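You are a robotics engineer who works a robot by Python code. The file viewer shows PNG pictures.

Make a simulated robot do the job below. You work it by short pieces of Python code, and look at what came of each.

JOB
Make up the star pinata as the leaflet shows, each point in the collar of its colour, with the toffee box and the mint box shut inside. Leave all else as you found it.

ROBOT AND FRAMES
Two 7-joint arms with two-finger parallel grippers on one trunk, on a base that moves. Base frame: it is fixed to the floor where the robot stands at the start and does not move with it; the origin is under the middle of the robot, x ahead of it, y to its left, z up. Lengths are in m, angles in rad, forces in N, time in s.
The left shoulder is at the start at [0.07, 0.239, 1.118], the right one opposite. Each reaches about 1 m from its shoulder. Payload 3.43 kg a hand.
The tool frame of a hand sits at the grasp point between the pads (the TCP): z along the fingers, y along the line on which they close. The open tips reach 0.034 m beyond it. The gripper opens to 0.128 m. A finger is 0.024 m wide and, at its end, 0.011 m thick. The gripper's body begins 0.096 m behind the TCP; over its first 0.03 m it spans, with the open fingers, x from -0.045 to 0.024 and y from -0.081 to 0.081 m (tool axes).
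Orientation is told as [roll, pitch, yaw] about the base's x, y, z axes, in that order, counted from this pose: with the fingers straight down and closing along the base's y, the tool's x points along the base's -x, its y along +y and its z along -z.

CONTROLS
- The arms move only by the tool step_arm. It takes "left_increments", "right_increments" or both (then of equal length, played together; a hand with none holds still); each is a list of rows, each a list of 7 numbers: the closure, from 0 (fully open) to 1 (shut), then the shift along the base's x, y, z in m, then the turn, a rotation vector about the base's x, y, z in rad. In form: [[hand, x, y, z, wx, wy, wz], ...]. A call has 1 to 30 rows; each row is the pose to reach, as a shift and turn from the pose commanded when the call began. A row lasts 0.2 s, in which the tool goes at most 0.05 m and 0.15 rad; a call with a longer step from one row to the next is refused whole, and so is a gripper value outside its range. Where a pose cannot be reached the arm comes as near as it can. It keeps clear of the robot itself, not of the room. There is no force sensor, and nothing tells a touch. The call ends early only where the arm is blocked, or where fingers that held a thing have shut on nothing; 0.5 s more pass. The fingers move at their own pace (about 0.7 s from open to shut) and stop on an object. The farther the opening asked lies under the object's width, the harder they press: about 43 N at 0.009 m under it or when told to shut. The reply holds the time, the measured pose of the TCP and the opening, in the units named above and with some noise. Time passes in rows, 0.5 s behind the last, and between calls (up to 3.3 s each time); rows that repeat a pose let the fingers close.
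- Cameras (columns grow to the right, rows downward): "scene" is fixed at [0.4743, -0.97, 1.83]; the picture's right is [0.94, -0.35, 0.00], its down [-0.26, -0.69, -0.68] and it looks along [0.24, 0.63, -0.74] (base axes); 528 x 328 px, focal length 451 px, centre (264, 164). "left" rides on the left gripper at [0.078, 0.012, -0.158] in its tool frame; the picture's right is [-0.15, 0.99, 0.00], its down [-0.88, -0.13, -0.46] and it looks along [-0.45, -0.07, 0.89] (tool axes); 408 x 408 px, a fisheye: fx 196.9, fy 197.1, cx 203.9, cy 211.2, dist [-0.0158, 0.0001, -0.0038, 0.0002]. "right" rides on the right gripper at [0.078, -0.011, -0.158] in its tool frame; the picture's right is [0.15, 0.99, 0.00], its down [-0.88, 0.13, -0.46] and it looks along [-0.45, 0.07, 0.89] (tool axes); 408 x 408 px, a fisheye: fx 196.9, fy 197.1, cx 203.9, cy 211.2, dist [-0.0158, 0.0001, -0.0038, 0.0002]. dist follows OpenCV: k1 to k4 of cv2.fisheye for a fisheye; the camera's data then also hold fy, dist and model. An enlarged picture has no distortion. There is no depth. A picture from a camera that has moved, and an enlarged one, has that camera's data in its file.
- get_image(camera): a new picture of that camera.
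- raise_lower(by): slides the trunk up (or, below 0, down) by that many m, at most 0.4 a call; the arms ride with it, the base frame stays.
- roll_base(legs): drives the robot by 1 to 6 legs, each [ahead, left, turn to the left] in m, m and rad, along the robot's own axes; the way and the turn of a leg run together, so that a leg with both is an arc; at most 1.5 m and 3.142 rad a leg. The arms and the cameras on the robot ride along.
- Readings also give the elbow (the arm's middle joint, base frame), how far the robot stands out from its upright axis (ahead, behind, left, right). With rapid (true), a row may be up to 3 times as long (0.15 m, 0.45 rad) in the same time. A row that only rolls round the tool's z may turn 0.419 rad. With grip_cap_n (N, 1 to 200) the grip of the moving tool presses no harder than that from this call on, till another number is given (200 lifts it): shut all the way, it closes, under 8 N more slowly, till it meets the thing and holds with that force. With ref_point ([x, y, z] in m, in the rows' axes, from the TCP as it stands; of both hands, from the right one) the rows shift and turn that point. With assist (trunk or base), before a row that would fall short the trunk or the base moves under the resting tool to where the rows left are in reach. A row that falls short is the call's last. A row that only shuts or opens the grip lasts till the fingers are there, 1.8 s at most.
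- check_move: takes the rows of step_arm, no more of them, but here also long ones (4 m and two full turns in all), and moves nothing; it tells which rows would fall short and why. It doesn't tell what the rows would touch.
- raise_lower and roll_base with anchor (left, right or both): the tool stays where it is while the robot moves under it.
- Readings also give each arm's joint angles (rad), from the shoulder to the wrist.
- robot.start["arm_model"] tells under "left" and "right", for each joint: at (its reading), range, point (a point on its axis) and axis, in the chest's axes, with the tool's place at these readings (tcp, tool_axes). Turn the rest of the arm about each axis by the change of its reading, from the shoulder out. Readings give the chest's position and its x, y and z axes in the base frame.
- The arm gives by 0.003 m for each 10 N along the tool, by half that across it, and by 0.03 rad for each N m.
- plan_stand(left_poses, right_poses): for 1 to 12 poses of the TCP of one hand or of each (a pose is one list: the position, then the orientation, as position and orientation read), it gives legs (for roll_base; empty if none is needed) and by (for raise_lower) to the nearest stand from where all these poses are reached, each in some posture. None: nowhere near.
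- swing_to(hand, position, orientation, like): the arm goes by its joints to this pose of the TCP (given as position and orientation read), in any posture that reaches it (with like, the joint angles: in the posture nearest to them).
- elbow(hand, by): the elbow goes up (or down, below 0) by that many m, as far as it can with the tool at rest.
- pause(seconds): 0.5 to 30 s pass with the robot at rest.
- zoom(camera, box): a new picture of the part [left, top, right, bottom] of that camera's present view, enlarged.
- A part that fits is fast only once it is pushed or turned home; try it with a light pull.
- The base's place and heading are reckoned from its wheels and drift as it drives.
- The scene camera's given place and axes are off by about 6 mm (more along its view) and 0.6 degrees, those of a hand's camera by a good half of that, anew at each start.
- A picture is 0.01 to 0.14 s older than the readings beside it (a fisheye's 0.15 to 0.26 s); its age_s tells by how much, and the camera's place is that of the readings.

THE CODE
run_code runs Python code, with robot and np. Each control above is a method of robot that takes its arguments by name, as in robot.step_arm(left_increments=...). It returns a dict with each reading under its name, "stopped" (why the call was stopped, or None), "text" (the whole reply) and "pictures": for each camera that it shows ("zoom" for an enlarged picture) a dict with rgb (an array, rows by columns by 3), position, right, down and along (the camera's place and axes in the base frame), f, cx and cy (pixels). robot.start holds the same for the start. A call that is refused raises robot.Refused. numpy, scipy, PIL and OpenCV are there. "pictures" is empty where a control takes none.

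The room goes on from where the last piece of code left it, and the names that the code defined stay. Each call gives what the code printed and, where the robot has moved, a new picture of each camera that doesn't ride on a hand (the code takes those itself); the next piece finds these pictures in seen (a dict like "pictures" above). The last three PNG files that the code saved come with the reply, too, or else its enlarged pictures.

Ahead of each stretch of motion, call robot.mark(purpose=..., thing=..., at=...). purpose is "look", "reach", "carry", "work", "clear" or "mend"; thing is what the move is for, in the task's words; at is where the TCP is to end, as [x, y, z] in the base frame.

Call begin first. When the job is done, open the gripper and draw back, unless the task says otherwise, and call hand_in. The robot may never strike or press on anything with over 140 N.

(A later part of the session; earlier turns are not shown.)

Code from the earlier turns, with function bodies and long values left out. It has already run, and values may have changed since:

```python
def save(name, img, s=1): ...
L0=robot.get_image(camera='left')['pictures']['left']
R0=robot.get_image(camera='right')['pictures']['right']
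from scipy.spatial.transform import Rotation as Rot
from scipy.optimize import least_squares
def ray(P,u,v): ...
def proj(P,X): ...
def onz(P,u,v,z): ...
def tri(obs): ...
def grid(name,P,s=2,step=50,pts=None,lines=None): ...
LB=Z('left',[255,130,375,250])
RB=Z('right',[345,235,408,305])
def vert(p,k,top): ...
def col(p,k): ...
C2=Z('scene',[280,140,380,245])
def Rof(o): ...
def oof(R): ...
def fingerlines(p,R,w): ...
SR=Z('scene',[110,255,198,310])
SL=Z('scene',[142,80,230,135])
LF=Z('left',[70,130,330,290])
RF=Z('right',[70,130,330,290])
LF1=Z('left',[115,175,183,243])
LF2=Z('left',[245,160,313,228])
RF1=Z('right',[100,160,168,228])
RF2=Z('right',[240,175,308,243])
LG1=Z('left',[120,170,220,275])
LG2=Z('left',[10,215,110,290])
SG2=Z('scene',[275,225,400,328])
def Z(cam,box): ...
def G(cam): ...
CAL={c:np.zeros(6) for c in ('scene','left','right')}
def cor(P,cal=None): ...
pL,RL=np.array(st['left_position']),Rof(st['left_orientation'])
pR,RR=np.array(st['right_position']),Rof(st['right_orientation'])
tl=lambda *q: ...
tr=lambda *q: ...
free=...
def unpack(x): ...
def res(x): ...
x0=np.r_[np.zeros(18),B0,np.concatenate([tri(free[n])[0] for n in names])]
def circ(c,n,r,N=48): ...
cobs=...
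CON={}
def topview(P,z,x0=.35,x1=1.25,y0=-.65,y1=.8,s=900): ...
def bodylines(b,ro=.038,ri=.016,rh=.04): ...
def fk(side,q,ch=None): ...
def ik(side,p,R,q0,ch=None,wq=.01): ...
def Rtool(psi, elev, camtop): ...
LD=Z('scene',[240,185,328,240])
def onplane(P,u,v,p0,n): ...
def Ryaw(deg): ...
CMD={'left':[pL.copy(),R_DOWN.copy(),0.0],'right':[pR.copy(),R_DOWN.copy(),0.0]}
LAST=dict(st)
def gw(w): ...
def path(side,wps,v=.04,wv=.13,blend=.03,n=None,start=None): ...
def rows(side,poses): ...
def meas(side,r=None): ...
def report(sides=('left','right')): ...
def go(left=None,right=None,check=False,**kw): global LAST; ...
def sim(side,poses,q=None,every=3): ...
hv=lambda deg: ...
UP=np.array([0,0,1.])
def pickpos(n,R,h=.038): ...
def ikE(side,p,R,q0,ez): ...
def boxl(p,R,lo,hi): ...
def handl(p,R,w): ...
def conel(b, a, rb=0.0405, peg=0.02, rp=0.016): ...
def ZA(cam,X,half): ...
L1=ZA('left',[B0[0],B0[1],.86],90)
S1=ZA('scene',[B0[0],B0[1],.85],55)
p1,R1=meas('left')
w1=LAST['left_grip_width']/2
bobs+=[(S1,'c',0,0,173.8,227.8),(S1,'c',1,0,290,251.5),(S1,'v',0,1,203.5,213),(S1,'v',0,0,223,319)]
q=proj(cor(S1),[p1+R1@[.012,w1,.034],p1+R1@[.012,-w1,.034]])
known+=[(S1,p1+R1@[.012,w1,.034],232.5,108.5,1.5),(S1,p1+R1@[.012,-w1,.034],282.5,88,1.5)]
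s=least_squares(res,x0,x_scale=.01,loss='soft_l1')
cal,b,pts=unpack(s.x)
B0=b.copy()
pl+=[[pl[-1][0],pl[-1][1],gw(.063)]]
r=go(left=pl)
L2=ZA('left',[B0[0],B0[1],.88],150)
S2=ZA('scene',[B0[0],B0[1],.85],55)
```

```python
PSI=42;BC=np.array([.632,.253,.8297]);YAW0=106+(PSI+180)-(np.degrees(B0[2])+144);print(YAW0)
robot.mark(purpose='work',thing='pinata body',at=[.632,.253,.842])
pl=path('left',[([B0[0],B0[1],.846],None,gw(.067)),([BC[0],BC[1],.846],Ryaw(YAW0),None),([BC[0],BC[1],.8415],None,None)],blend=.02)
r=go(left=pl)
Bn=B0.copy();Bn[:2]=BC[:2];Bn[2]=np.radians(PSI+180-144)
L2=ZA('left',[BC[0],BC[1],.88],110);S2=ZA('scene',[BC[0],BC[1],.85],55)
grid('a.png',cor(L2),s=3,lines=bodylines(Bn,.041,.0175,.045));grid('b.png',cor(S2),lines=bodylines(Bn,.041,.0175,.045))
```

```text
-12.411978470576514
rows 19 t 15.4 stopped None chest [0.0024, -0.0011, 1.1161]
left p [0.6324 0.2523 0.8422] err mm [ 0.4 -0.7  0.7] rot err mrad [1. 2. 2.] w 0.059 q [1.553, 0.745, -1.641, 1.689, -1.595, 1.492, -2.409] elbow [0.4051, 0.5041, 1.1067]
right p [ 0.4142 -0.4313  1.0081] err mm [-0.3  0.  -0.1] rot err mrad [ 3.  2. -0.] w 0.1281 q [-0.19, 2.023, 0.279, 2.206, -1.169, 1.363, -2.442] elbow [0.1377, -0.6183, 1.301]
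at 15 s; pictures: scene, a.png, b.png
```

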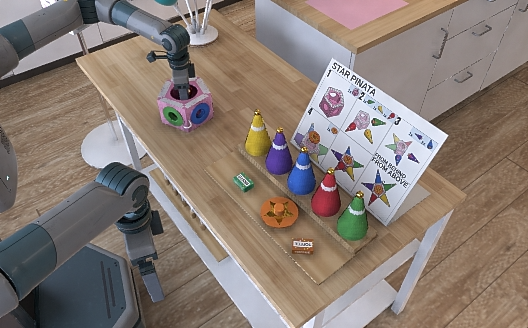

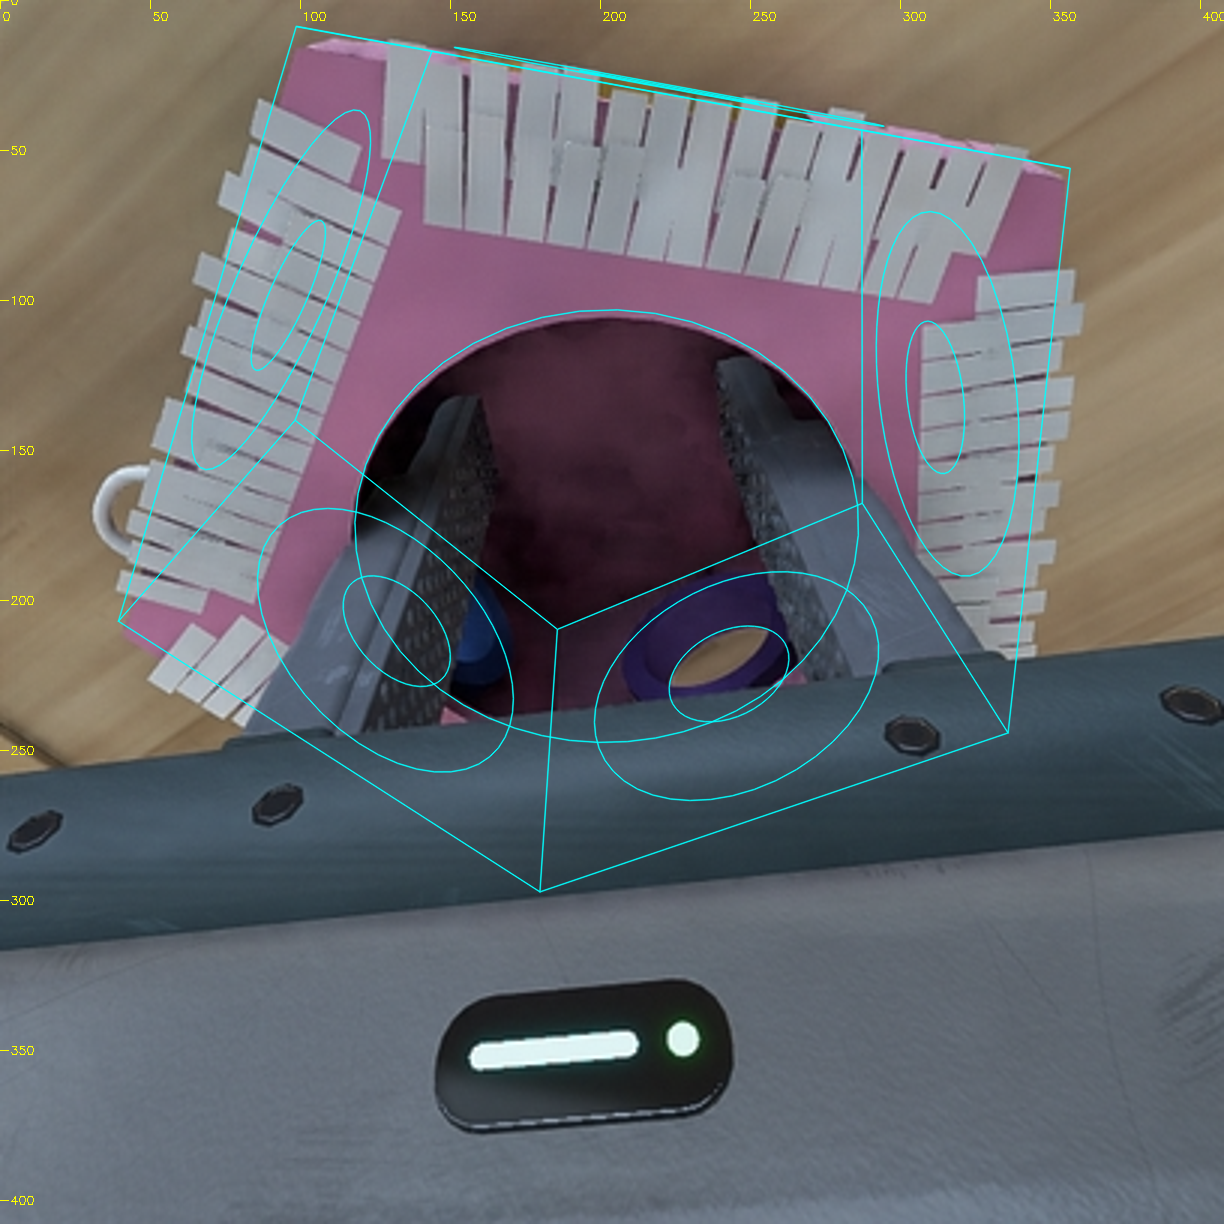

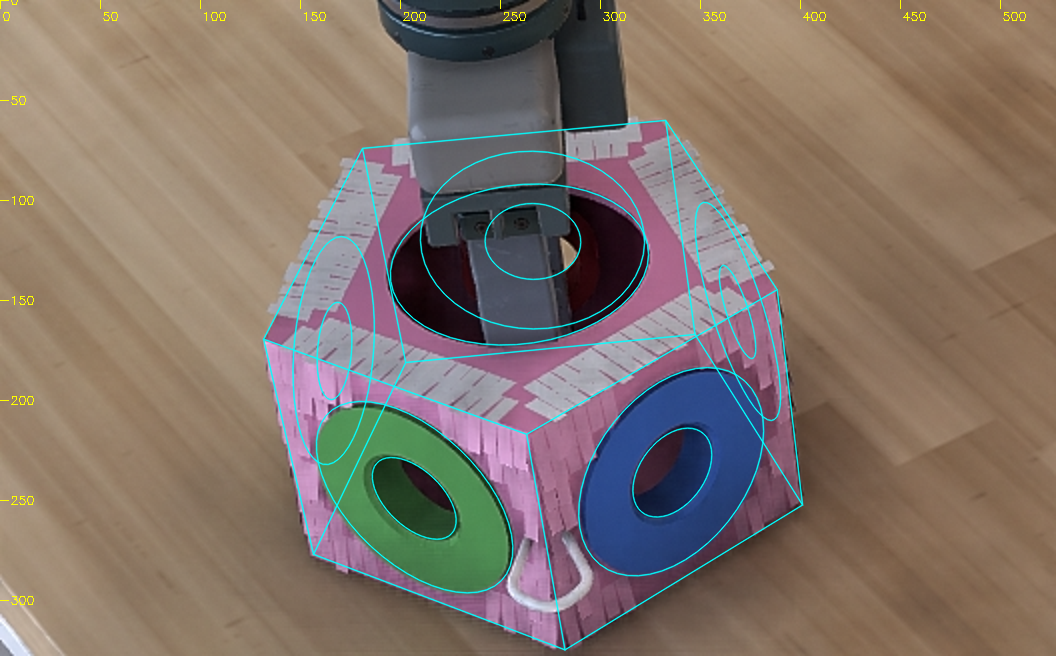

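```python
ZK=.8085
for n,(P,l,r_,bt,bu,bv,br) in cobs.items():
    Q=cor(P)
    def f(p):
        q=proj(Q,circ([p[0],p[1],ZK],[0,0,1],p[2],200));bb=proj(Q,[p[0],p[1],ZK+p[3]])[0]
        return [q[:,0].min()-l,q[:,0].max()-r_,q[:,1].max()-bt,bb[0]-bu,bb[1]-bv]
    CON[n]=least_squares(f,[.8,-.1,.04,.14]).x;print(n,CON[n])
Rp=Rtool(-5,45,False);pg=pickpos('green',Rp)
q0=np.array(LAST['right_joint angles'])
for pre in (np.array([.76,-.378,.925]),np.array([.70,-.385,.93])):
    qpre,e,el=ikE('right',pre,Rp,[1.4,.8,-1.4,1.2,-1.5,.8,-1.5],1.1);print(pre,qpre,e,el)
    for t in np.linspace(0,1,11):
        a,b,P=fk('right',q0+(qpre-q0)*t);print(round(t,1),a.round(3),b[:,2].round(2),'elb',P[3].round(2),'cam',(a+b@[.078,-.011,-.158]).round(2))
```

```text
yellow [ 0.7985 -0.0121  0.0417  0.1434]
purple [ 0.8319 -0.106   0.0414  0.1429]
blue [ 0.8654 -0.2003  0.0417  0.1428]
red [ 0.8992 -0.2946  0.0417  0.1421]
green [ 0.9325 -0.3893  0.042   0.1416]
[ 0.76  -0.378  0.925] [ 1.5051  0.9843 -1.5437  1.7677 -2.2711  1.0818 -2.0943] 5.732259337168827e-11 [ 0.3324 -0.5778  1.1   ]
0.0 [ 0.412 -0.43   1.011] [ 0.  0. -1.] elb [ 0.14 -0.62  1.3 ] cam [ 0.33 -0.44  1.17]
0.1 [ 0.427 -0.475  0.998] [ 0.11  0.03 -0.99] elb [ 0.11 -0.64  1.27] cam [ 0.33 -0.48  1.15]
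0.2 [ 0.443 -0.509  0.976] [ 0.2   0.04 -0.98] elb [ 0.09 -0.66  1.22] cam [ 0.34 -0.51  1.12]
0.3 [ 0.464 -0.53   0.949] [ 0.27  0.06 -0.96] elb [ 0.08 -0.67  1.18] cam [ 0.35 -0.52  1.08]
0.4 [ 0.493 -0.537  0.92 ] [ 0.34  0.07 -0.94] elb [ 0.1  -0.67  1.13] cam [ 0.37 -0.53  1.04]
0.5 [ 0.529 -0.53   0.894] [ 0.39  0.08 -0.92] elb [ 0.12 -0.67  1.1 ] cam [ 0.4  -0.52  1.01]
0.6 [ 0.572 -0.51   0.875] [ 0.44  0.07 -0.89] elb [ 0.16 -0.66  1.07] cam [ 0.43 -0.5   0.98]
0.7 [ 0.619 -0.482  0.868] [ 0.49  0.06 -0.87] elb [ 0.2  -0.64  1.06] cam [ 0.47 -0.47  0.97]
0.8 [ 0.668 -0.448  0.873] [ 0.55  0.03 -0.83] elb [ 0.25 -0.63  1.06] cam [ 0.52 -0.44  0.96]
0.9 [ 0.717 -0.413  0.893] [ 0.62 -0.01 -0.78] elb [ 0.29 -0.6   1.07] cam [ 0.56 -0.41  0.97]
1.0 [ 0.762 -0.379  0.927] [ 0.7  -0.06 -0.71] elb [ 0.33 -0.58  1.1 ] cam [ 0.59 -0.38  0.98]
[ 0.7   -0.385  0.93 ] [ 1.4895  1.1002 -1.5192  1.9687 -2.2989  1.1461 -2.0312] 2.77310311414502e-11 [ 0.2913 -0.6062  1.1   ]
0.0 [ 0.412 -0.43   1.011] [ 0.  0. -1.] elb [ 0.14 -0.62  1.3 ] cam [ 0.33 -0.44  1.17]
0.1 [ 0.421 -0.472  0.999] [ 0.1   0.01 -1.  ] elb [ 0.11 -0.64  1.27] cam [ 0.33 -0.47  1.15]
0.2 [ 0.433 -0.503  0.979] [ 0.18  0.02 -0.98] elb [ 0.09 -0.65  1.23] cam [ 0.33 -0.5   1.12]
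0.3 [ 0.449 -0.522  0.955] [ 0.25  0.02 -0.97] elb [ 0.08 -0.66  1.19] cam [ 0.33 -0.51  1.09]
0.4 [ 0.472 -0.528  0.929] [ 0.32  0.03 -0.95] elb [ 0.09 -0.67  1.15] cam [ 0.35 -0.52  1.06]
0.5 [ 0.502 -0.522  0.907] [ 0.37  0.03 -0.93] elb [ 0.11 -0.67  1.12] cam [ 0.37 -0.51  1.03]
0.6 [ 0.538 -0.505  0.892] [ 0.43  0.02 -0.9 ] elb [ 0.13 -0.66  1.09] cam [ 0.4  -0.49  1.  ]
0.7 [ 0.578 -0.481  0.885] [ 0.49  0.01 -0.87] elb [ 0.17 -0.66  1.07] cam [ 0.43 -0.47  0.98]
0.8 [ 0.621 -0.45   0.889] [ 0.56 -0.   -0.83] elb [ 0.21 -0.64  1.07] cam [ 0.47 -0.44  0.98]
0.9 [ 0.663 -0.418  0.905] [ 0.63 -0.03 -0.78] elb [ 0.25 -0.63  1.08] cam [ 0.5  -0.41  0.98]
1.0 [ 0.702 -0.386  0.932] [ 0.7  -0.06 -0.71] elb [ 0.29 -0.61  1.1 ] cam [ 0.53 -0.38  0.99]
at 15 s; pictures: none, as the robot has not moved
```

```python
robot.mark(purpose='reach',thing='green point',at=[float(v) for v in pg])
r=robot.swing_to(hand='right',position=[float(v) for v in pre],orientation=[float(v) for v in oof(Rp)],like=[float(v) for v in qpre])
LAST={**LAST,**r};CMD['right']=[pre.copy(),Rp.copy(),0.0];print(r['stopped'],r['t']);report()
def standing(names): return sum([conel(np.array([CON[n][0],CON[n][1],ZK]),UP,peg=0)+[circ([CON[n][0],CON[n][1],ZK+.1428],hv(0),.0095)] for n in names],[])
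R1=ZA('right',[CON['green'][0],CON['green'][1]+.06,.87],90);S3=ZA('scene',pre,55)
grid('a.png',cor(R1),s=3,lines=standing(CON));grid('b.png',cor(S3),lines=fingerlines(*meas('right'),.128))
```

```text
None 21.2
left p [0.6324 0.2523 0.8421] err mm [ 0.4 -0.7  0.6] rot err mrad [ 1. -0. -0.] w 0.059 q [1.56, 0.745, -1.658, 1.695, -1.595, 1.477, -2.409] elbow [0.4112, 0.5058, 1.1131]
right p [ 0.7004 -0.3847  0.9293] err mm [ 0.4  0.3 -0.7] rot err mrad [ 0.  1. -2.] w 0.1281 q [1.449, 1.105, -1.468, 1.986, -2.309, 1.169, -2.037] elbow [0.2899, -0.6084, 1.0946]
at 21 s; pictures: scene, a.png, b.png
```

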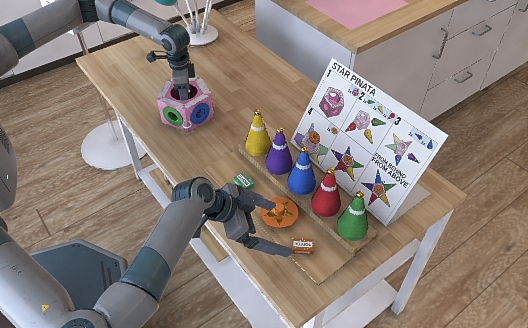

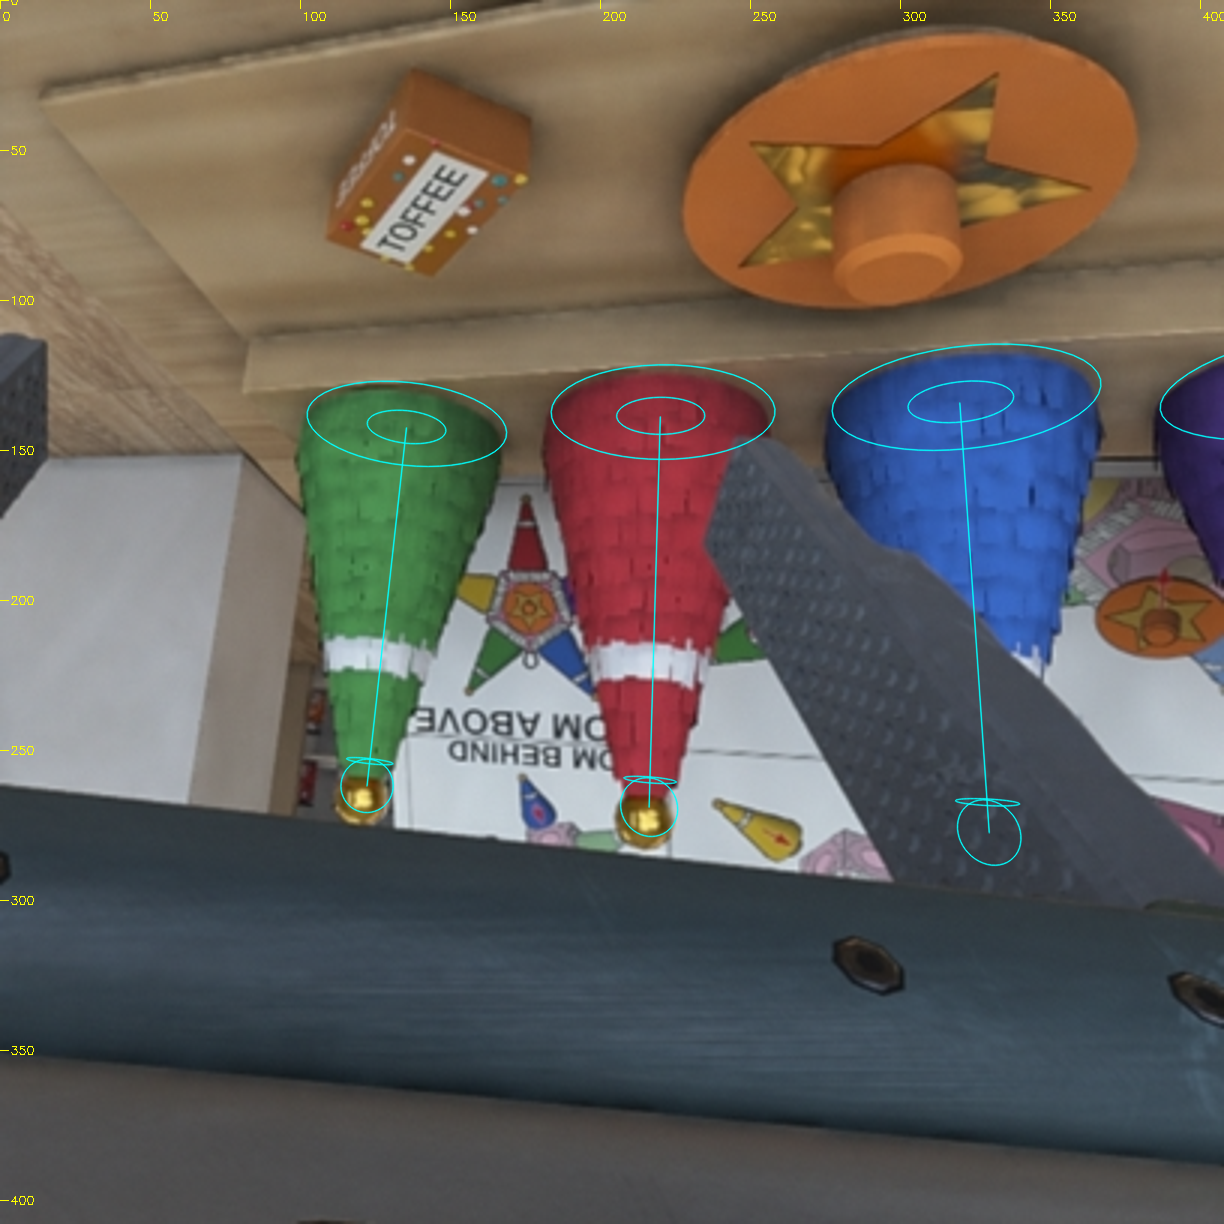

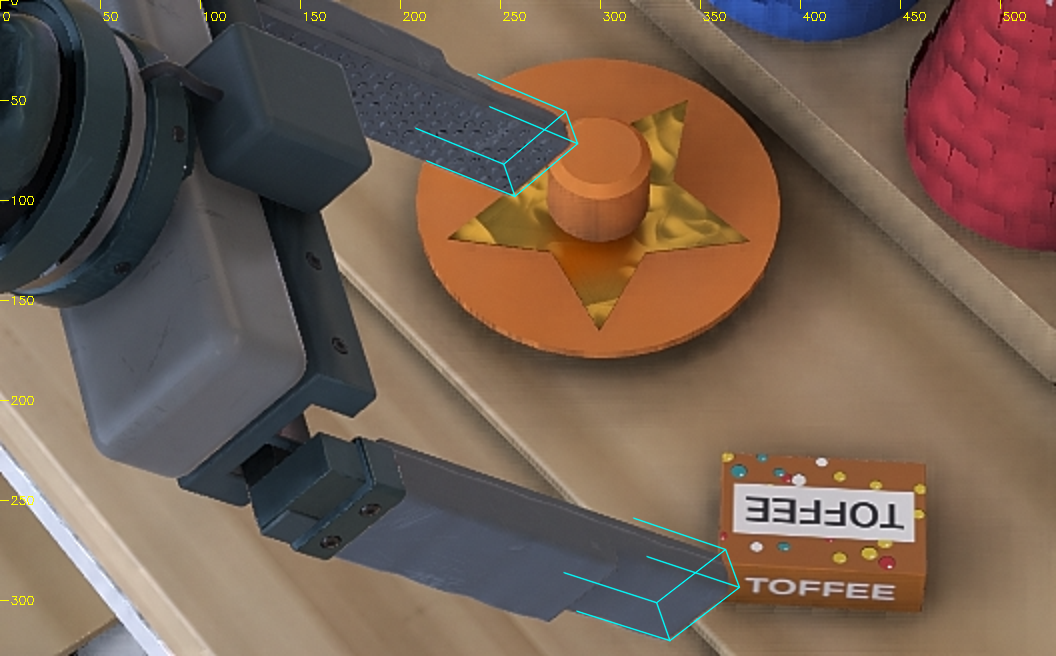

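```python
RA=R1;pS3=meas('right');R1L=Ryaw(106)
p1,R1L=np.array([0.6599,0.2808,0.9522]),Rof([0.003,0.001,1.849])
for P in (L0,LB,LF,LF1,LF2,LG1,LG2): P['shot']='L0'
for P in (R0,RB,RF,RF1,RF2): P['shot']='R0'
L1['shot']='L1';L2['shot']='L2';RA['shot']='R1'
# finger obs: (P,(p,R),halfwidth,sx,sy,outer,u,v,sigma)
FO=[(LF1,(pL,RL),.064,1,-1,0,193,120,2),(LF1,(pL,RL),.064,-1,-1,0,225.5,227,2),(LF2,(pL,RL),.064,1,1,0,108,128,2),(LF2,(pL,RL),.064,-1,1,0,107.5,232,2),
(RF1,(pR,RR),.064,1,-1,0,263,118,2),(RF1,(pR,RR),.064,-1,-1,0,264,228,2),(RF2,(pR,RR),.064,1,1,0,130,119.5,2),(RF2,(pR,RR),.064,-1,1,0,98.5,221,2),
(SR,(pR,RR),.064,1,-1,1,261,285,3),(SR,(pR,RR),.064,-1,-1,1,333,261,3),(SL,(pL,RL),.064,1,-1,1,248,281,2.5),(SL,(pL,RL),.064,-1,-1,1,296,269,2.5),(SL,(pL,RL),.064,1,1,0,185,108,2.5),
(L1,(p1,R1L),.0196,1,-1,0,167,245.5,1),(L1,(p1,R1L),.0196,1,1,0,235.5,236,1),(S1,(p1,R1L),.0196,1,1,0,232.5,108.5,2),(S1,(p1,R1L),.0196,1,-1,0,282.5,88,2),
(S3,pS3,.064,1,1,0,257,98,2),(S3,pS3,.064,-1,1,0,288,72,2),(S3,pS3,.064,1,-1,1,335,320,3),(S3,pS3,.064,-1,-1,1,369,294,3)]
FR_={k:list(v) for k,v in free.items()}
FR_['t1']=[FR_['t1'][0]]
FR_['B']+=[(RA,14.5,33)];FR_['t4']+=[(RA,134.5,42.5)];FR_['t1']+=[(RA,176.5,58.5),(S3,361,226.5)];FR_['t2']+=[(RA,143.5,92.5),(S3,462.5,231)];FR_['t3']+=[(RA,109,79),(S3,463,285)]
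FR_.update({'K2t':[(RA,81.5,131),(SG2,316.5,79.5)],'K2b':[(RA,84,112.5),(SG2,315,96)],'s1':[(RA,250,47.5),(LD,237,240)],'s2':[(RA,333,24),(LD,142,183)],'s3':[(RA,364.5,62.5),(LD,179,96)],'s5':[(RA,246,89),(LD,330.5,184.5)],
'knob':[(RA,298.5,91.5),(LD,237,128)],'bg':[(RA,120.5,266),(C2,357.5,170)],'br':[(RA,215,273),(C2,267,97)]})
BO=[];seen_=set()
for o in bobs:
    key=(id(o[0]),)+tuple(o[1:])
    if key not in seen_: seen_.add(key);BO.append((0,)+o+((1.2 if (o[1]=='c' or o[0] is L1) else 2.5),))
BO+=[(1,L2,'v',1,1,99,16,1.5),(1,L2,'v',0,1,354,59,1.5),(1,L2,'v',2,1,39.5,208,1.5),(1,S2,'c',2,0,206.8,249,1),(1,S2,'c',3,0,336,236.5,1),(1,S2,'v',2,1,263.5,217,1.5),(1,S2,'v',1,1,132,170,2),(1,S2,'v',3,1,389,145,2)]
BP={0:B0[:3].copy(),1:Bn[:3].copy()}
SH={}
def cor(P,cal=None,sh=None):
    c=(cal or CAL)[P['cam']].copy();Q=dict(P)
    if sh and P.get('shot') in sh: c=c+sh[P['shot']]
    M=np.stack([P['right'],P['down'],P['along']],1)
    Q['position']=np.array(P['position'])+M@c[:3]
    Q['right'],Q['down'],Q['along']=(M@Rot.from_rotvec(c[3:]).as_matrix()).T
    return Q
def bundle(verbose=True):
    global PT,BG,FG
    shots=sorted({P['shot'] for P in [o[1] for o in BO]+[o[0] for v in FR_.values() for o in v] if 'shot' in P})
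    par={('cal',c):CAL[c] for c in CAL};par.update({('sh',k):np.zeros(6) for k in shots});par.update({('bp',k):v for k,v in BP.items()})
    par[('bg',0)]=B0[3:7];par[('fg',0)]=np.zeros(3);par.update({('pt',k):tri([(cor(P),u,v) for P,u,v in o])[0] for k,o in FR_.items()})
    keys=list(par);idx=np.cumsum([0]+[len(par[k]) for k in keys])
    def un(x):
        d={}
        for i,k in enumerate(keys): d.setdefault(k[0],{})[k[1]]=x[idx[i]:idx[i+1]]
        return d
    def res(x):
        d=un(x);cal,sh,pt,fg=d['cal'],d['sh'],d['pt'],d['fg'][0];o=[];cache={}
        def C(P):
            if id(P) not in cache: cache[id(P)]=cor(P,cal,sh)
            return cache[id(P)]
        for P,(p,R),hw,sx,sy,out,u,v,sg in FO:
            X=p+R@[sx*(.012+fg[0]),sy*(hw+fg[1]+out*.0095),.034+fg[2]];o+=list((proj(cor(P,cal),X)[0]-[u,v])/sg)
        for n,ob in FR_.items():
            for P,u,v in ob:o+=list((proj(C(P),pt[n])[0]-[u,v])/(.8 if n[0] in 'sbk' else 1.5))
        for i,P,t,k,top,u,v,sg in BO:
            b=np.r_[d['bp'][i],d['bg'][0]];X=vert(b,k,top) if t=='v' else col(b,k);o+=list((proj(C(P),X)[0]-[u,v])/sg)
        zz=lambda a,b:(pt[a][2]-pt[b][2])/.0005
        o+=[(pt['T'][2]-d['bg'][0][1])/.001,zz('A','B'),zz('A','Kb'),zz('B','K2b'),zz('Kt','K2t'),zz('bg','br'),zz('s1','s3'),zz('s2','s5'),zz('s1','s2')]
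        o+=list(cal['scene']/[.006,.006,.012,.01,.01,.01])+list(cal['left']/([.0035]*3+[.006]*3))+list(cal['right']/([.0035]*3+[.006]*3))+list(fg/[.0005,.0005,.001])
        for k in sh:o+=list(sh[k]/([.0005]*3+[.0015]*3))
        return np.array(o)
    s=least_squares(res,np.concatenate([par[k] for k in keys]),x_scale=.01,loss='soft_l1');d=un(s.x);sd=un(np.sqrt(np.diag(np.linalg.inv(s.jac.T@s.jac))))
    CAL.update(d['cal']);BP.update(d['bp']);PT=d['pt'];BG=d['bg'][0];FG=d['fg'][0]
    if verbose:
        for a in d:
            for k in d[a]: print(a,k,d[a][k],'+-',sd[a][k])
        print(s.fun.round(1))
bundle()
```

```text
cal scene [-0.006   0.003   0.0122  0.0009 -0.0079 -0.0033] +- [0.0028 0.003  0.0023 0.0025 0.0022 0.0021]
cal left [-0.0017 -0.0004 -0.0017 -0.0011 -0.0001 -0.0001] +- [0.0006 0.0009 0.001  0.0037 0.0026 0.002 ]
cal right [0.0003 0.0004 0.0033 0.0002 0.0015 0.0012] +- [0.0007 0.0009 0.0011 0.0038 0.0027 0.002 ]
sh L0 [ 0.0001  0.0002 -0.0002 -0.0005  0.0004 -0.0002] +- [0.0005 0.0005 0.0005 0.0015 0.0014 0.0014]
sh L1 [-0.     -0.0002  0.0001  0.0005  0.0001 -0.0001] +- [0.0004 0.0005 0.0005 0.0015 0.0014 0.0015]
sh L2 [-0.     -0.0001 -0.0002  0.0002 -0.0001  0.    ] +- [0.0005 0.0005 0.0005 0.0015 0.0015 0.0015]
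sh R0 [ 0.      0.0001 -0.0001 -0.0004  0.0004 -0.0001] +- [0.0005 0.0005 0.0005 0.0015 0.0015 0.0014]
sh R1 [-0.0001 -0.0002  0.0001  0.0008 -0.0004 -0.    ] +- [0.0005 0.0005 0.0005 0.0016 0.0014 0.0014]
bp 0 [0.6616 0.2806 3.4271] +- [0.0005 0.0006 0.004 ]
bp 1 [0.6325 0.2521 1.3606] +- [0.0005 0.0006 0.0053]
bg 0 [0.0929 0.7816 0.8804 0.0764] +- [0.0004 0.0015 0.0011 0.0005]
fg 0 [-0.0001  0.0008 -0.0002] +- [0.0001 0.0003 0.0008]
pt A [ 0.6157 -0.0204  0.7864] +- [0.0009 0.0009 0.0014]
pt Kt [0.7395 0.0179 0.8106] +- [0.001  0.0009 0.0016]
pt Kb [0.74   0.0175 0.7866] +- [0.0014 0.0011 0.0014]
pt B [ 0.7827 -0.4987  0.7863] +- [0.0016 0.0012 0.0014]
pt T [ 0.686  -0.5767  0.7815] +- [0.0014 0.0013 0.0016]
pt t1 [ 0.769  -0.3611  0.8063] +- [0.0013 0.0011 0.0019]
pt t2 [ 0.8197 -0.3846  0.8081] +- [0.0013 0.001  0.0016]
pt t3 [ 0.8067 -0.4142  0.8053] +- [0.0014 0.0014 0.0021]
pt t4 [ 0.754  -0.3936  0.8075] +- [0.0014 0.0012 0.0016]
pt K2t [ 0.9037 -0.4528  0.8107] +- [0.0019 0.0014 0.0016]
pt K2b [ 0.9056 -0.454   0.7863] +- [0.0019 0.0014 0.0014]
pt s1 [ 0.7534 -0.3086  0.8023] +- [0.0009 0.0009 0.0014]
pt s2 [ 0.7238 -0.2634  0.8024] +- [0.0008 0.001  0.0014]
pt s3 [ 0.758  -0.2213  0.8022] +- [0.0009 0.0011 0.0015]
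pt s5 [ 0.8057 -0.2949  0.8025] +- [0.0011 0.0009 0.0014]
pt knob [ 0.7701 -0.2654  0.8253] +- [0.001  0.0011 0.0016]
pt bg [ 0.9293 -0.3912  0.9558] +- [0.0014 0.0009 0.0013]
pt br [ 0.8967 -0.2967  0.9557] +- [0.0013 0.001  0.0012]
[-0.4 -0.3 -0.  -0.4 -0.7 -0.1 -0.5  0.3  0.3 -0.1  0.1 -0.   0.  -0.2 -0.2  0.7  0.4  0.2 -0.   0.4  0.1  0.   0.2  0.2  0.2  0.2  1.4  0.7  2.5
  0.3 -0.6 -0.4 -0.  -0.6 -0.1 -0.1 -0.  -0.1 -0.3 -0.  -0.1 -0.1 -0.3  0.3 -0.4 -0.5 -0.1  0.  -0.1 -0.2  0.6 -0.8  1.   0.8  0.2  0.8 -0.6 -0.1
 -0.5  0.4  0.2  0.1 -0.4  0.1 -0.5  1.2 -0.1  0.2 -0.  -0.   0.1 -0.1 -0.5  0.3  0.3  0.6  0.1  0.3  0.1  0.1  0.4  0.6 -1.7 -1.2  1.6  0.   0.2
 -0.3 -0.1  1.  -0.1  0.4  0.6  0.2 -0.3 -1.2  0.2 -0.4 -0.4 -0.9  0.1 -0.5 -0.2 -0.2 -0.  -0.2 -0.2 -0.1 -0.  -0.1 -0.6 -0.1 -0.3 -0.4 -0.1 -0.5
  0.1 -0.1  0.9  0.6  0.2  0.6  0.1 -0.2  0.   0.1 -0.3  0.1 -0.1 -0.2 -0.2 -0.9 -1.5  0.4 -0.   0.5 -0.  -0.4  0.7  0.1  0.6  0.8  0.9 -0.5  0.4
  0.2  0.1 -0.2 -0.2 -0.   0.7 -0.  -0.7  0.6  0.   0.8  0.5 -0.4 -0.4  0.1  0.2  0.4  0.3  0.  -0.  -0.  -0.5  0.1 -0.3  0.3  0.2 -0.1  0.1 -1.2
  0.7 -0.2 -0.3 -0.1 -0.4  0.3 -0.2 -0.3 -0.2  0.2 -0.4 -1.8  0.   0.4  0.4  0.4  0.1 -0.   0.3 -0.   0.   0.1 -0.  -0.4 -0.   0.2 -0.1  0.2 -0.5
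 -0.  -0.1  0.2  0.2 -0.2 -0.2 -1.   0.5  1.   0.1 -0.8 -0.3 -0.5 -0.1 -0.5 -0.2 -0.  -0.   0.1  0.1  0.9  0.   0.2  0.2 -0.2  1.6 -0.2  0.3  0.4
 -0.3 -0.4  0.3 -0.1 -0.1 -0.3  0.3  0.3  0.  -0.1 -0.1 -0.2 -0.3  0.1 -0.1  0.   0.   0.1 -0.2 -0.3  0.2 -0.1 -0.1 -0.4  0.1  0.5 -0.3 -0. ]
at 21 s; pictures: none, as the robot has not moved
```

```python
ZT=.7815;ZB=.7863;ZK=.8106;HB=.1451
for n,(P,l,r_,bt,bu,bv,br) in cobs.items():
    Q=cor(P);X=onz(Q,bu,bv,ZK+HB)
    def f(p):
        q=proj(Q,circ([p[0],p[1],ZK],[0,0,1],p[2],200))
        return [q[:,0].min()-l,q[:,0].max()-r_,q[:,1].max()-bt]
    print(n,X,least_squares(f,[.8,-.1,.04]).x);CON[n]=X.copy()
def sil(P,b,a,rb=.040,rt=.008,H=.138):
    o=np.array(cor(P)['position']);L=[circ(b,a,rb),circ(b+a*HB,b+a*HB-o,.0095)]
    apex=b+a*H*rb/(rb-rt);c=circ(b,a,rb,720)
    e=(c-b)/rb;nrm=e+a*(rb-rt)/H;d=((c-o)*nrm).sum(1)
    for i in np.where(d[:-1]*d[1:]<0)[0]: L.append(np.array([c[i],b+a*H+e[i]*rt]))
    return L
RG=ZA('right',[CON['green'][0],CON['green'][1],.88],42);SGn=ZA('scene',[CON['green'][0],CON['green'][1],.86],48)
b=np.array([*CON['green'][:2],ZK])
grid('a.png',cor(RG),s=3,lines=sil(RG,b,UP));grid('b.png',cor(SGn),s=3,lines=sil(SGn,b,UP))
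```

```text
yellow [ 0.7975 -0.0147  0.9557] [ 0.7985 -0.0127  0.0417]
purple [ 0.8307 -0.1088  0.9557] [ 0.8319 -0.1064  0.0414]
blue [ 0.8633 -0.2025  0.9557] [ 0.8657 -0.2008  0.0416]
red [ 0.8967 -0.2968  0.9557] [ 0.8995 -0.295   0.0416]
green [ 0.9293 -0.391   0.9557] [ 0.9329 -0.39    0.0418]
at 23 s; pictures: a.png, b.png
```

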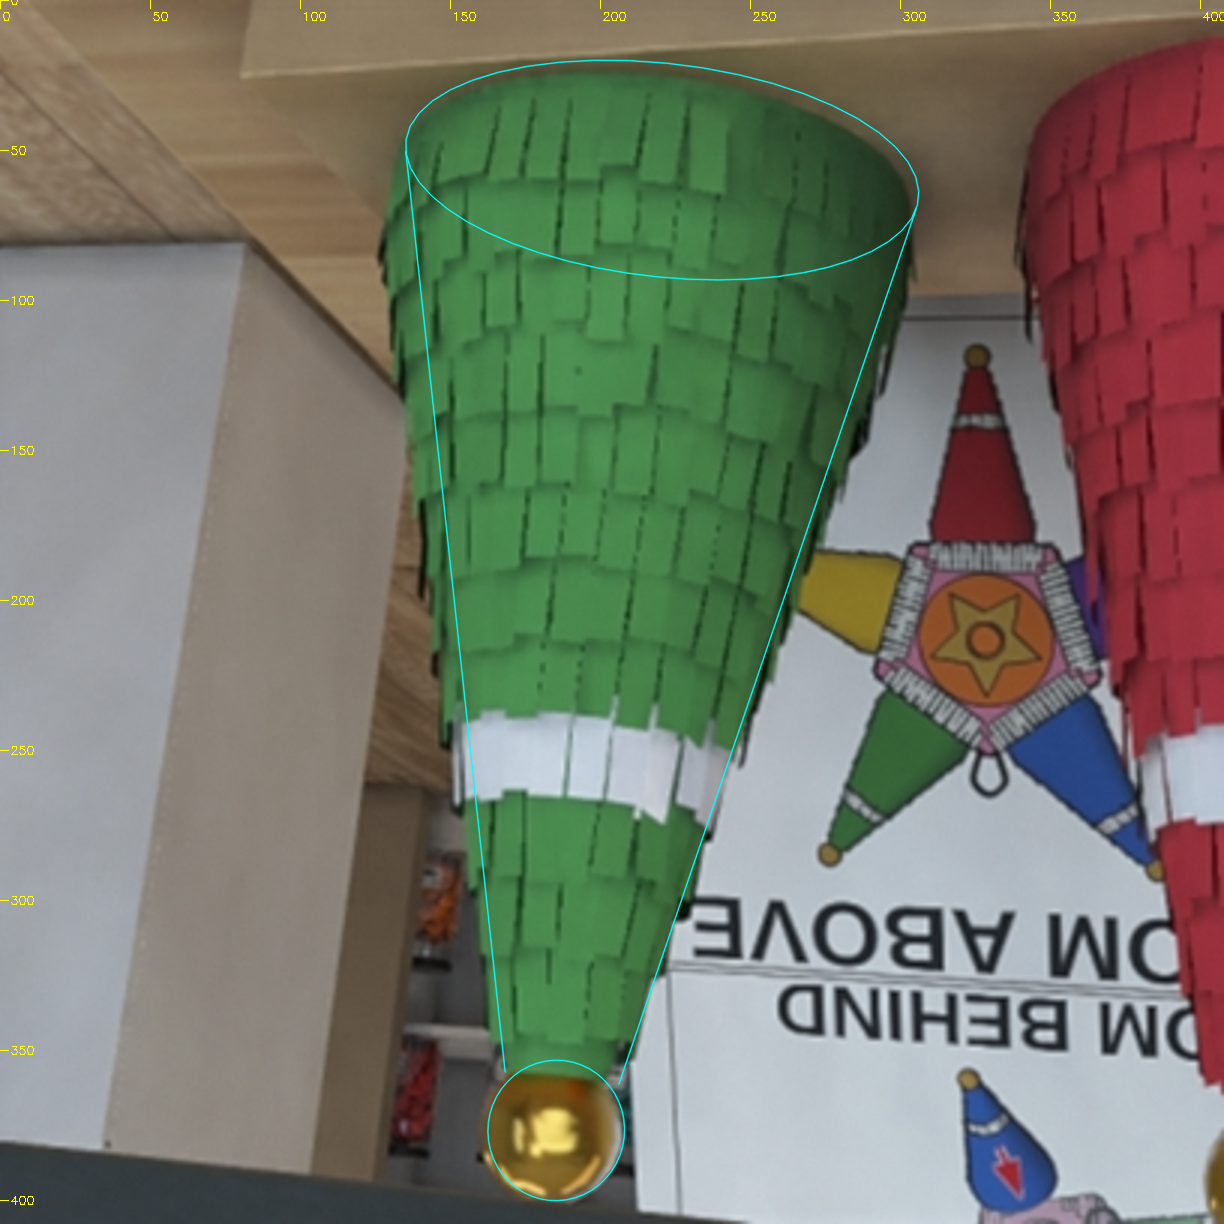

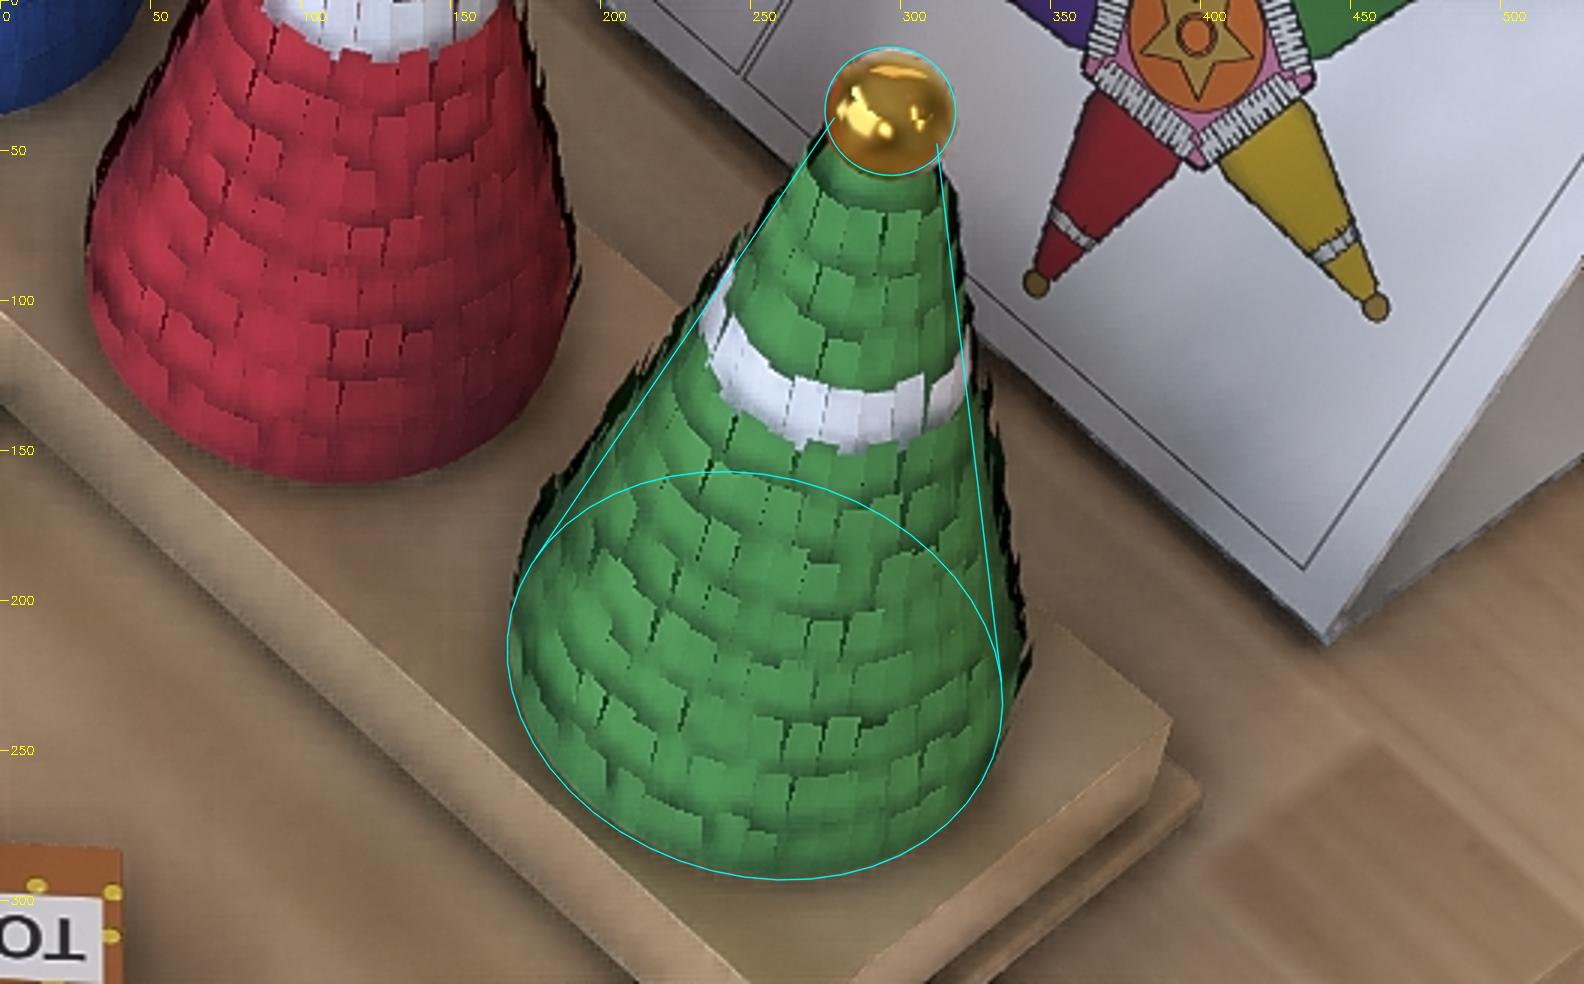

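```python
for n in CON: CON[n]=CON[n]+[.001,-.0005,0]
HG=.032
pg=pickpos('green',Rp,HG)
robot.mark(purpose='reach',thing='green point',at=[float(v) for v in pg])
pr=path('right',[(pg-Rp[:,2]*.05,None,gw(.095)),(pg,None,None)],v=.035)
pr+=[pr[-1],[pr[-1][0],pr[-1][1],1.0]]
c=go(right=pr,check=True)
if 'every row' in c['text']:
    r=go(right=pr,grip_cap_n=30)
    b=np.array([*CON['green'][:2],ZK])
    RG=ZA('right',b+UP*.06,80);SGn=ZA('scene',b+UP*.05,48);PG0=meas('right')
    grid('a.png',cor(RG),s=3,lines=sil(RG,b,UP));grid('b.png',cor(SGn),s=2,lines=sil(SGn,b,UP))
```

```text
11 every row is in reach
rows 11 t 27.2 stopped None chest [0.0036, -0.0008, 1.118]
left p [0.6325 0.2524 0.8421] err mm [ 0.5 -0.6  0.6] rot err mrad [ 2. -1. -1.] w 0.059 q [1.562, 0.747, -1.658, 1.698, -1.595, 1.477, -2.407] elbow [0.4052, 0.5087, 1.1122]
right p [ 0.9139 -0.3892  0.8756] err mm [-0.9  1.   0.5] rot err mrad [-0.  3. -0.] w 0.0663 q [1.412, 0.67, -1.461, 1.082, -2.147, 0.855, -2.463] elbow [0.4206, -0.4795, 1.0677]
at 27 s; pictures: scene, a.png, b.png
```

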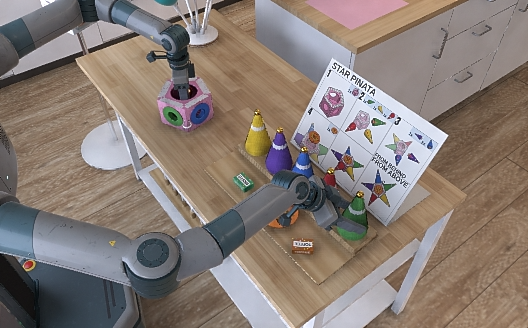

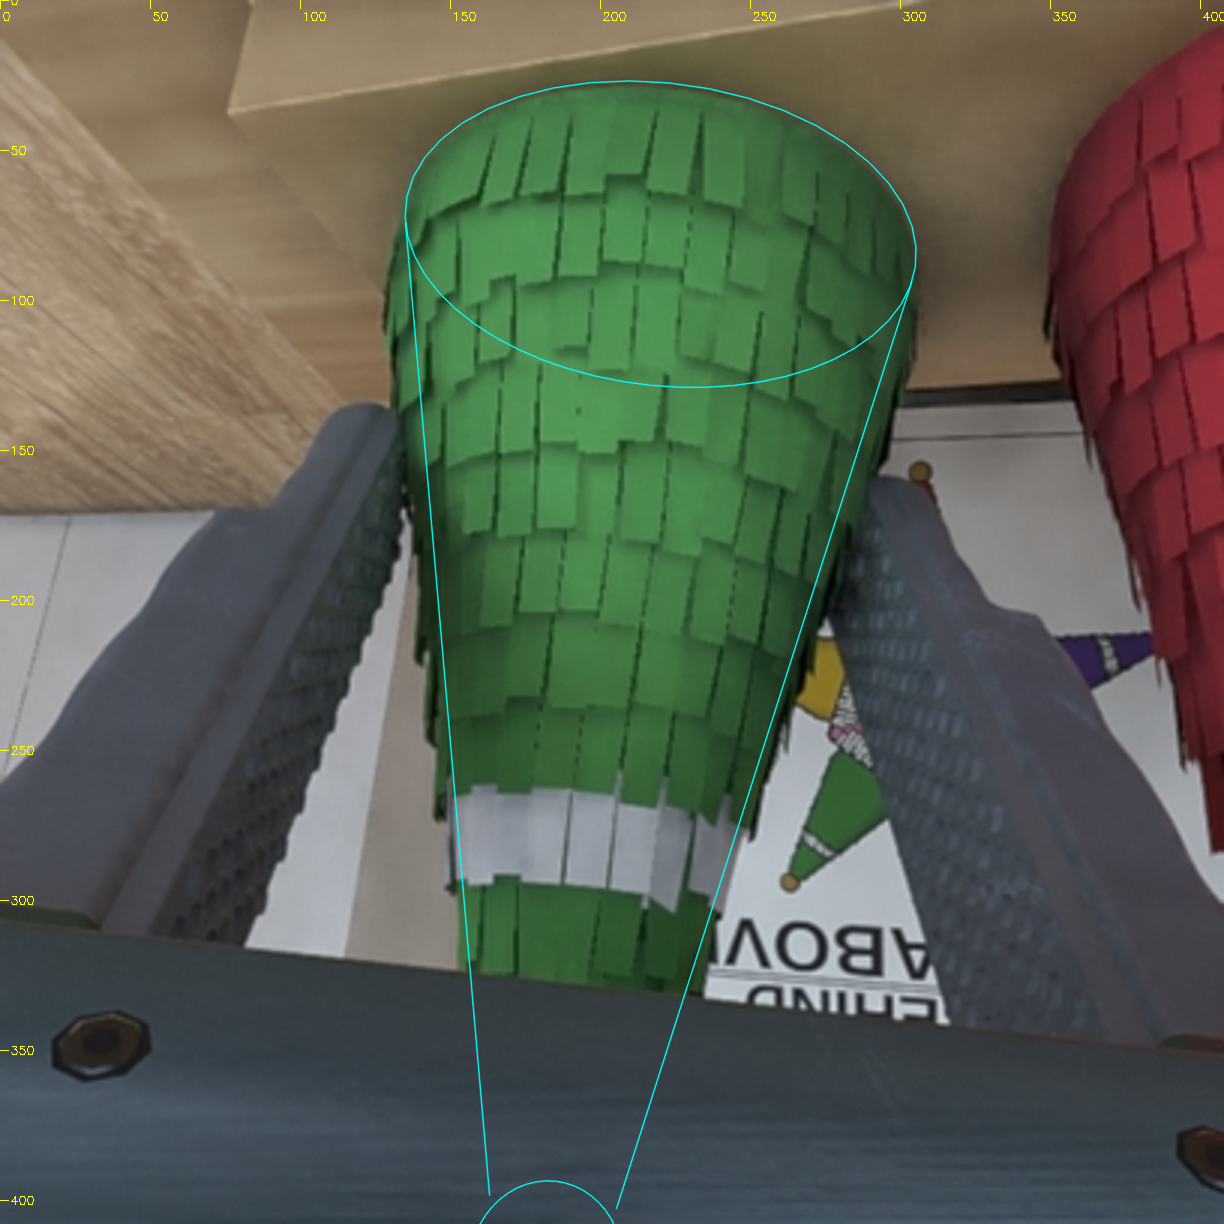

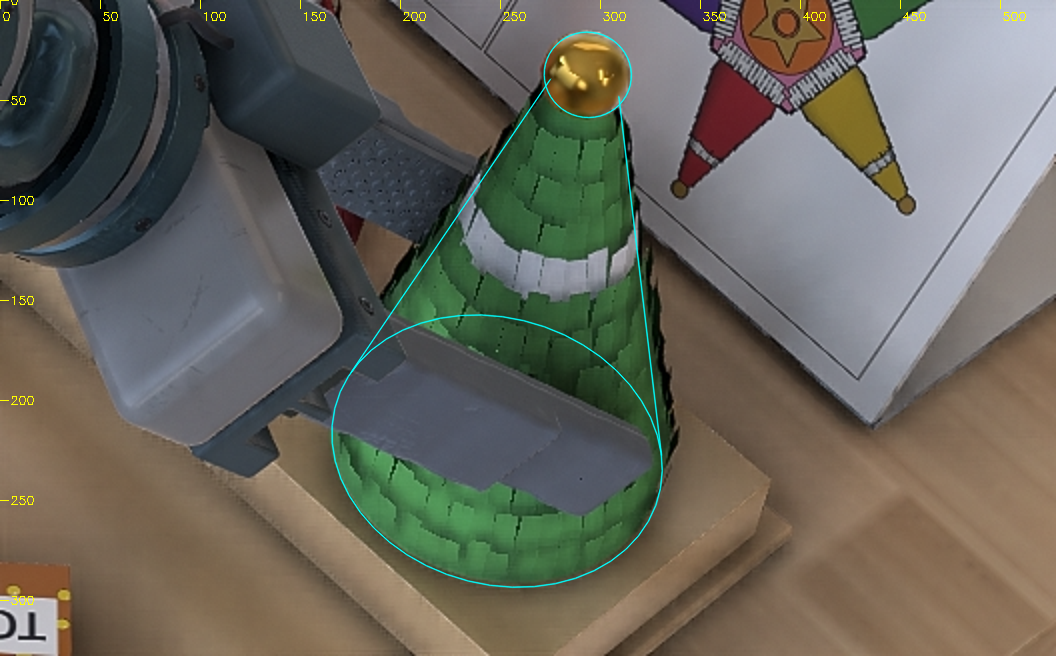

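```python
BC=np.array([.6325,.2521,.831]);AP=.0765;U=hv(PSI);V=hv(PSI+90);Ri=Rtool(PSI,45,True)
def inhand(b,a,pose): p,R=pose;return R.T@(b-p),R.T@a
cb,ca=inhand(b,UP,PG0);print(cb,ca)
def boxpts(lo,hi,st=.012): return np.stack(np.meshgrid(*[np.linspace(l,h,max(2,int((h-l)/st)+1)) for l,h in zip(lo,hi)]),-1).reshape(-1,3)
def handpts(w,cone=None):
    P=[boxpts([-.012,w/2,-.096],[.012,w/2+.015,.034]),boxpts([-.012,-w/2-.015,-.096],[.012,-w/2,.034]),boxpts([-.03,-.081,-.16],[.024,.081,-.085]),boxpts([-.06,-.025,-.165],[-.03,.025,-.105]),boxpts([.06,-.035,-.2],[.115,.035,-.145]),boxpts([-.045,-.045,-.29],[.045,.045,-.16],.02)]
    if cone is not None:
        cb,ca=cone
        for h in np.linspace(0,.155,12):P.append(circ(cb+ca*h,ca,min(.042,max(.01,.046-h*.26)),16))
        P.append(circ(cb-ca*.022,ca,.017,12))
    return np.vstack(P)
def sdcone(X,b,a):
    h=(X-b)@a;r=np.linalg.norm(X-b-np.outer(h,a),axis=1);hc=np.clip(h,0,.155);dr=r-np.clip(.046-hc*.26,.01,.042)
    return np.where(h==hc,dr*.96,np.hypot(np.maximum(dr,0),h-hc))
def sdcyl(X,c,r,z0,z1):
    dr=np.linalg.norm(X[:,:2]-np.array(c)[:2],axis=1)-r;dz=np.maximum(z0-X[:,2],X[:,2]-z1)
    return np.where((dr<0)&(dz<0),np.maximum(dr,dz),np.hypot(np.maximum(dr,0),np.maximum(dz,0)))
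STAND=['yellow','purple','blue','red'];FITTED=[]
def clear(poses,cone=None,fitted=(),other=True):
    out={}
    for i,(p,R,g) in enumerate(poses):
        X=p+handpts(.066 if g>.99 else (1-g)*.128,cone)@R.T
        d={n:sdcone(X,np.array([*CON[n][:2],ZK]),UP) for n in STAND}
        d['table']=X[:,2]-ZT;d['lid']=sdcyl(X,PT['knob'],.055,ZT,.826);d['body']=sdcyl(X,BC,.08,ZT,.881)
        d['boxes']=np.minimum(sdcyl(X,[.787,-.388],.034,ZT,.808),sdcyl(X,[.712,-.125],.034,ZT,.808))
        if other:d['lhand']=sdcyl(X,BC,.12,.93,1.15)
        d['leaflet']=np.where((X-[.907,-.015,0])@hv(108)<.03,-((X-[.907,-.015,0])@hv(18))+(X[:,2]-ZT)*.3,1)
        for az in fitted:d['fit%d'%az]=sdcone(X,BC+hv(az)*AP,hv(az))
        for k,v in d.items():
            if k not in out or v.min()<out[k][0]:out[k]=(round(float(v.min()),3),i)
    print(out)
def inspose(gap,cb,R=None,dv=0,dz=0):
    R=Ri if R is None else R;return BC-U*(AP+gap)+V*dv+UP*dz-R@cb
def slerp(A,B,t): return Rot.from_rotvec(Rot.from_matrix(B@A.T).as_rotvec()*t).as_matrix()@A
p0=CMD['right'][0];pe=inspose(.04,cb)
pr=path('right',[(p0+UP*.06,None,None),([.79,-.37,.975],slerp(Rp,Ri,.12),None),([.58,-.14,.95],slerp(Rp,Ri,.6),None),(pe-U*.02+UP*.03,Ri,None),(pe,None,None)],v=.043,wv=.135,blend=.035)
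print(len(pr));go(right=pr,check=True);sim('right',pr);clear(pr,(cb,ca))
print([ (p-p0).round(4) for p,_,_ in pr[:4]])
```

```text
[ 0.0341 -0.0008  0.0578] [-0.7047 -0.0007 -0.7095]
25
25 every row is in reach
0 [ 0.915 -0.39   0.889] [ 1.43  0.66 -1.46  1.06 -2.13  0.86 -2.49] 0.0 elb [ 0.43 -0.47  1.07]
3 [ 0.852 -0.38   0.955] [ 1.5   0.79 -1.42  1.37 -2.12  1.08 -2.24] 0.0001 elb [ 0.39 -0.52  1.1 ]
6 [ 0.76  -0.337  0.971] [ 1.51  0.89 -1.37  1.7  -2.08  1.3  -1.76] 0.0 elb [ 0.36 -0.55  1.11]
9 [ 0.694 -0.265  0.964] [ 1.47  0.86 -1.31  1.91 -2.02  1.42 -1.24] 0.0 elb [ 0.37 -0.54  1.1 ]
12 [ 0.629 -0.193  0.956] [ 1.41  0.82 -1.24  2.09 -1.98  1.49 -0.69] 0.0 elb [ 0.38 -0.53  1.08]
15 [ 0.571 -0.115  0.943] [ 1.33  0.71 -1.19  2.25 -2.03  1.53 -0.14] 0.0 elb [ 0.41 -0.5   1.05]
18 [ 0.534 -0.019  0.916] [ 1.2   0.51 -1.18  2.31 -2.22  1.58  0.37] 0.0 elb [ 0.44 -0.42  0.99]
21 [0.498 0.078 0.889] [ 1.04  0.28 -1.2   2.31 -2.51  1.66  0.79] 0.0 elb [ 0.44 -0.33  0.92]
24 [0.498 0.13  0.848] [ 0.93  0.18 -1.26  2.2  -2.7   1.6   0.9 ] 0.0 elb [ 0.42 -0.28  0.87]
{'yellow': (0.148, 16), 'purple': (0.115, 10), 'blue': (0.083, 7), 'red': (0.009, 0), 'table': (0.008, 24), 'lid': (0.051, 8), 'body': (0.014, 24), 'boxes': (0.066, 3), 'lhand': (0.033, 22), 'leaflet': (0.064, 0)}
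[array([-0.    ,  0.    ,  0.0143]), array([-0.0018,  0.0003,  0.0436]), array([-0.0247,  0.004 ,  0.0673]), array([-0.0625,  0.0101,  0.08  ])]
at 29 s; pictures: scene
```

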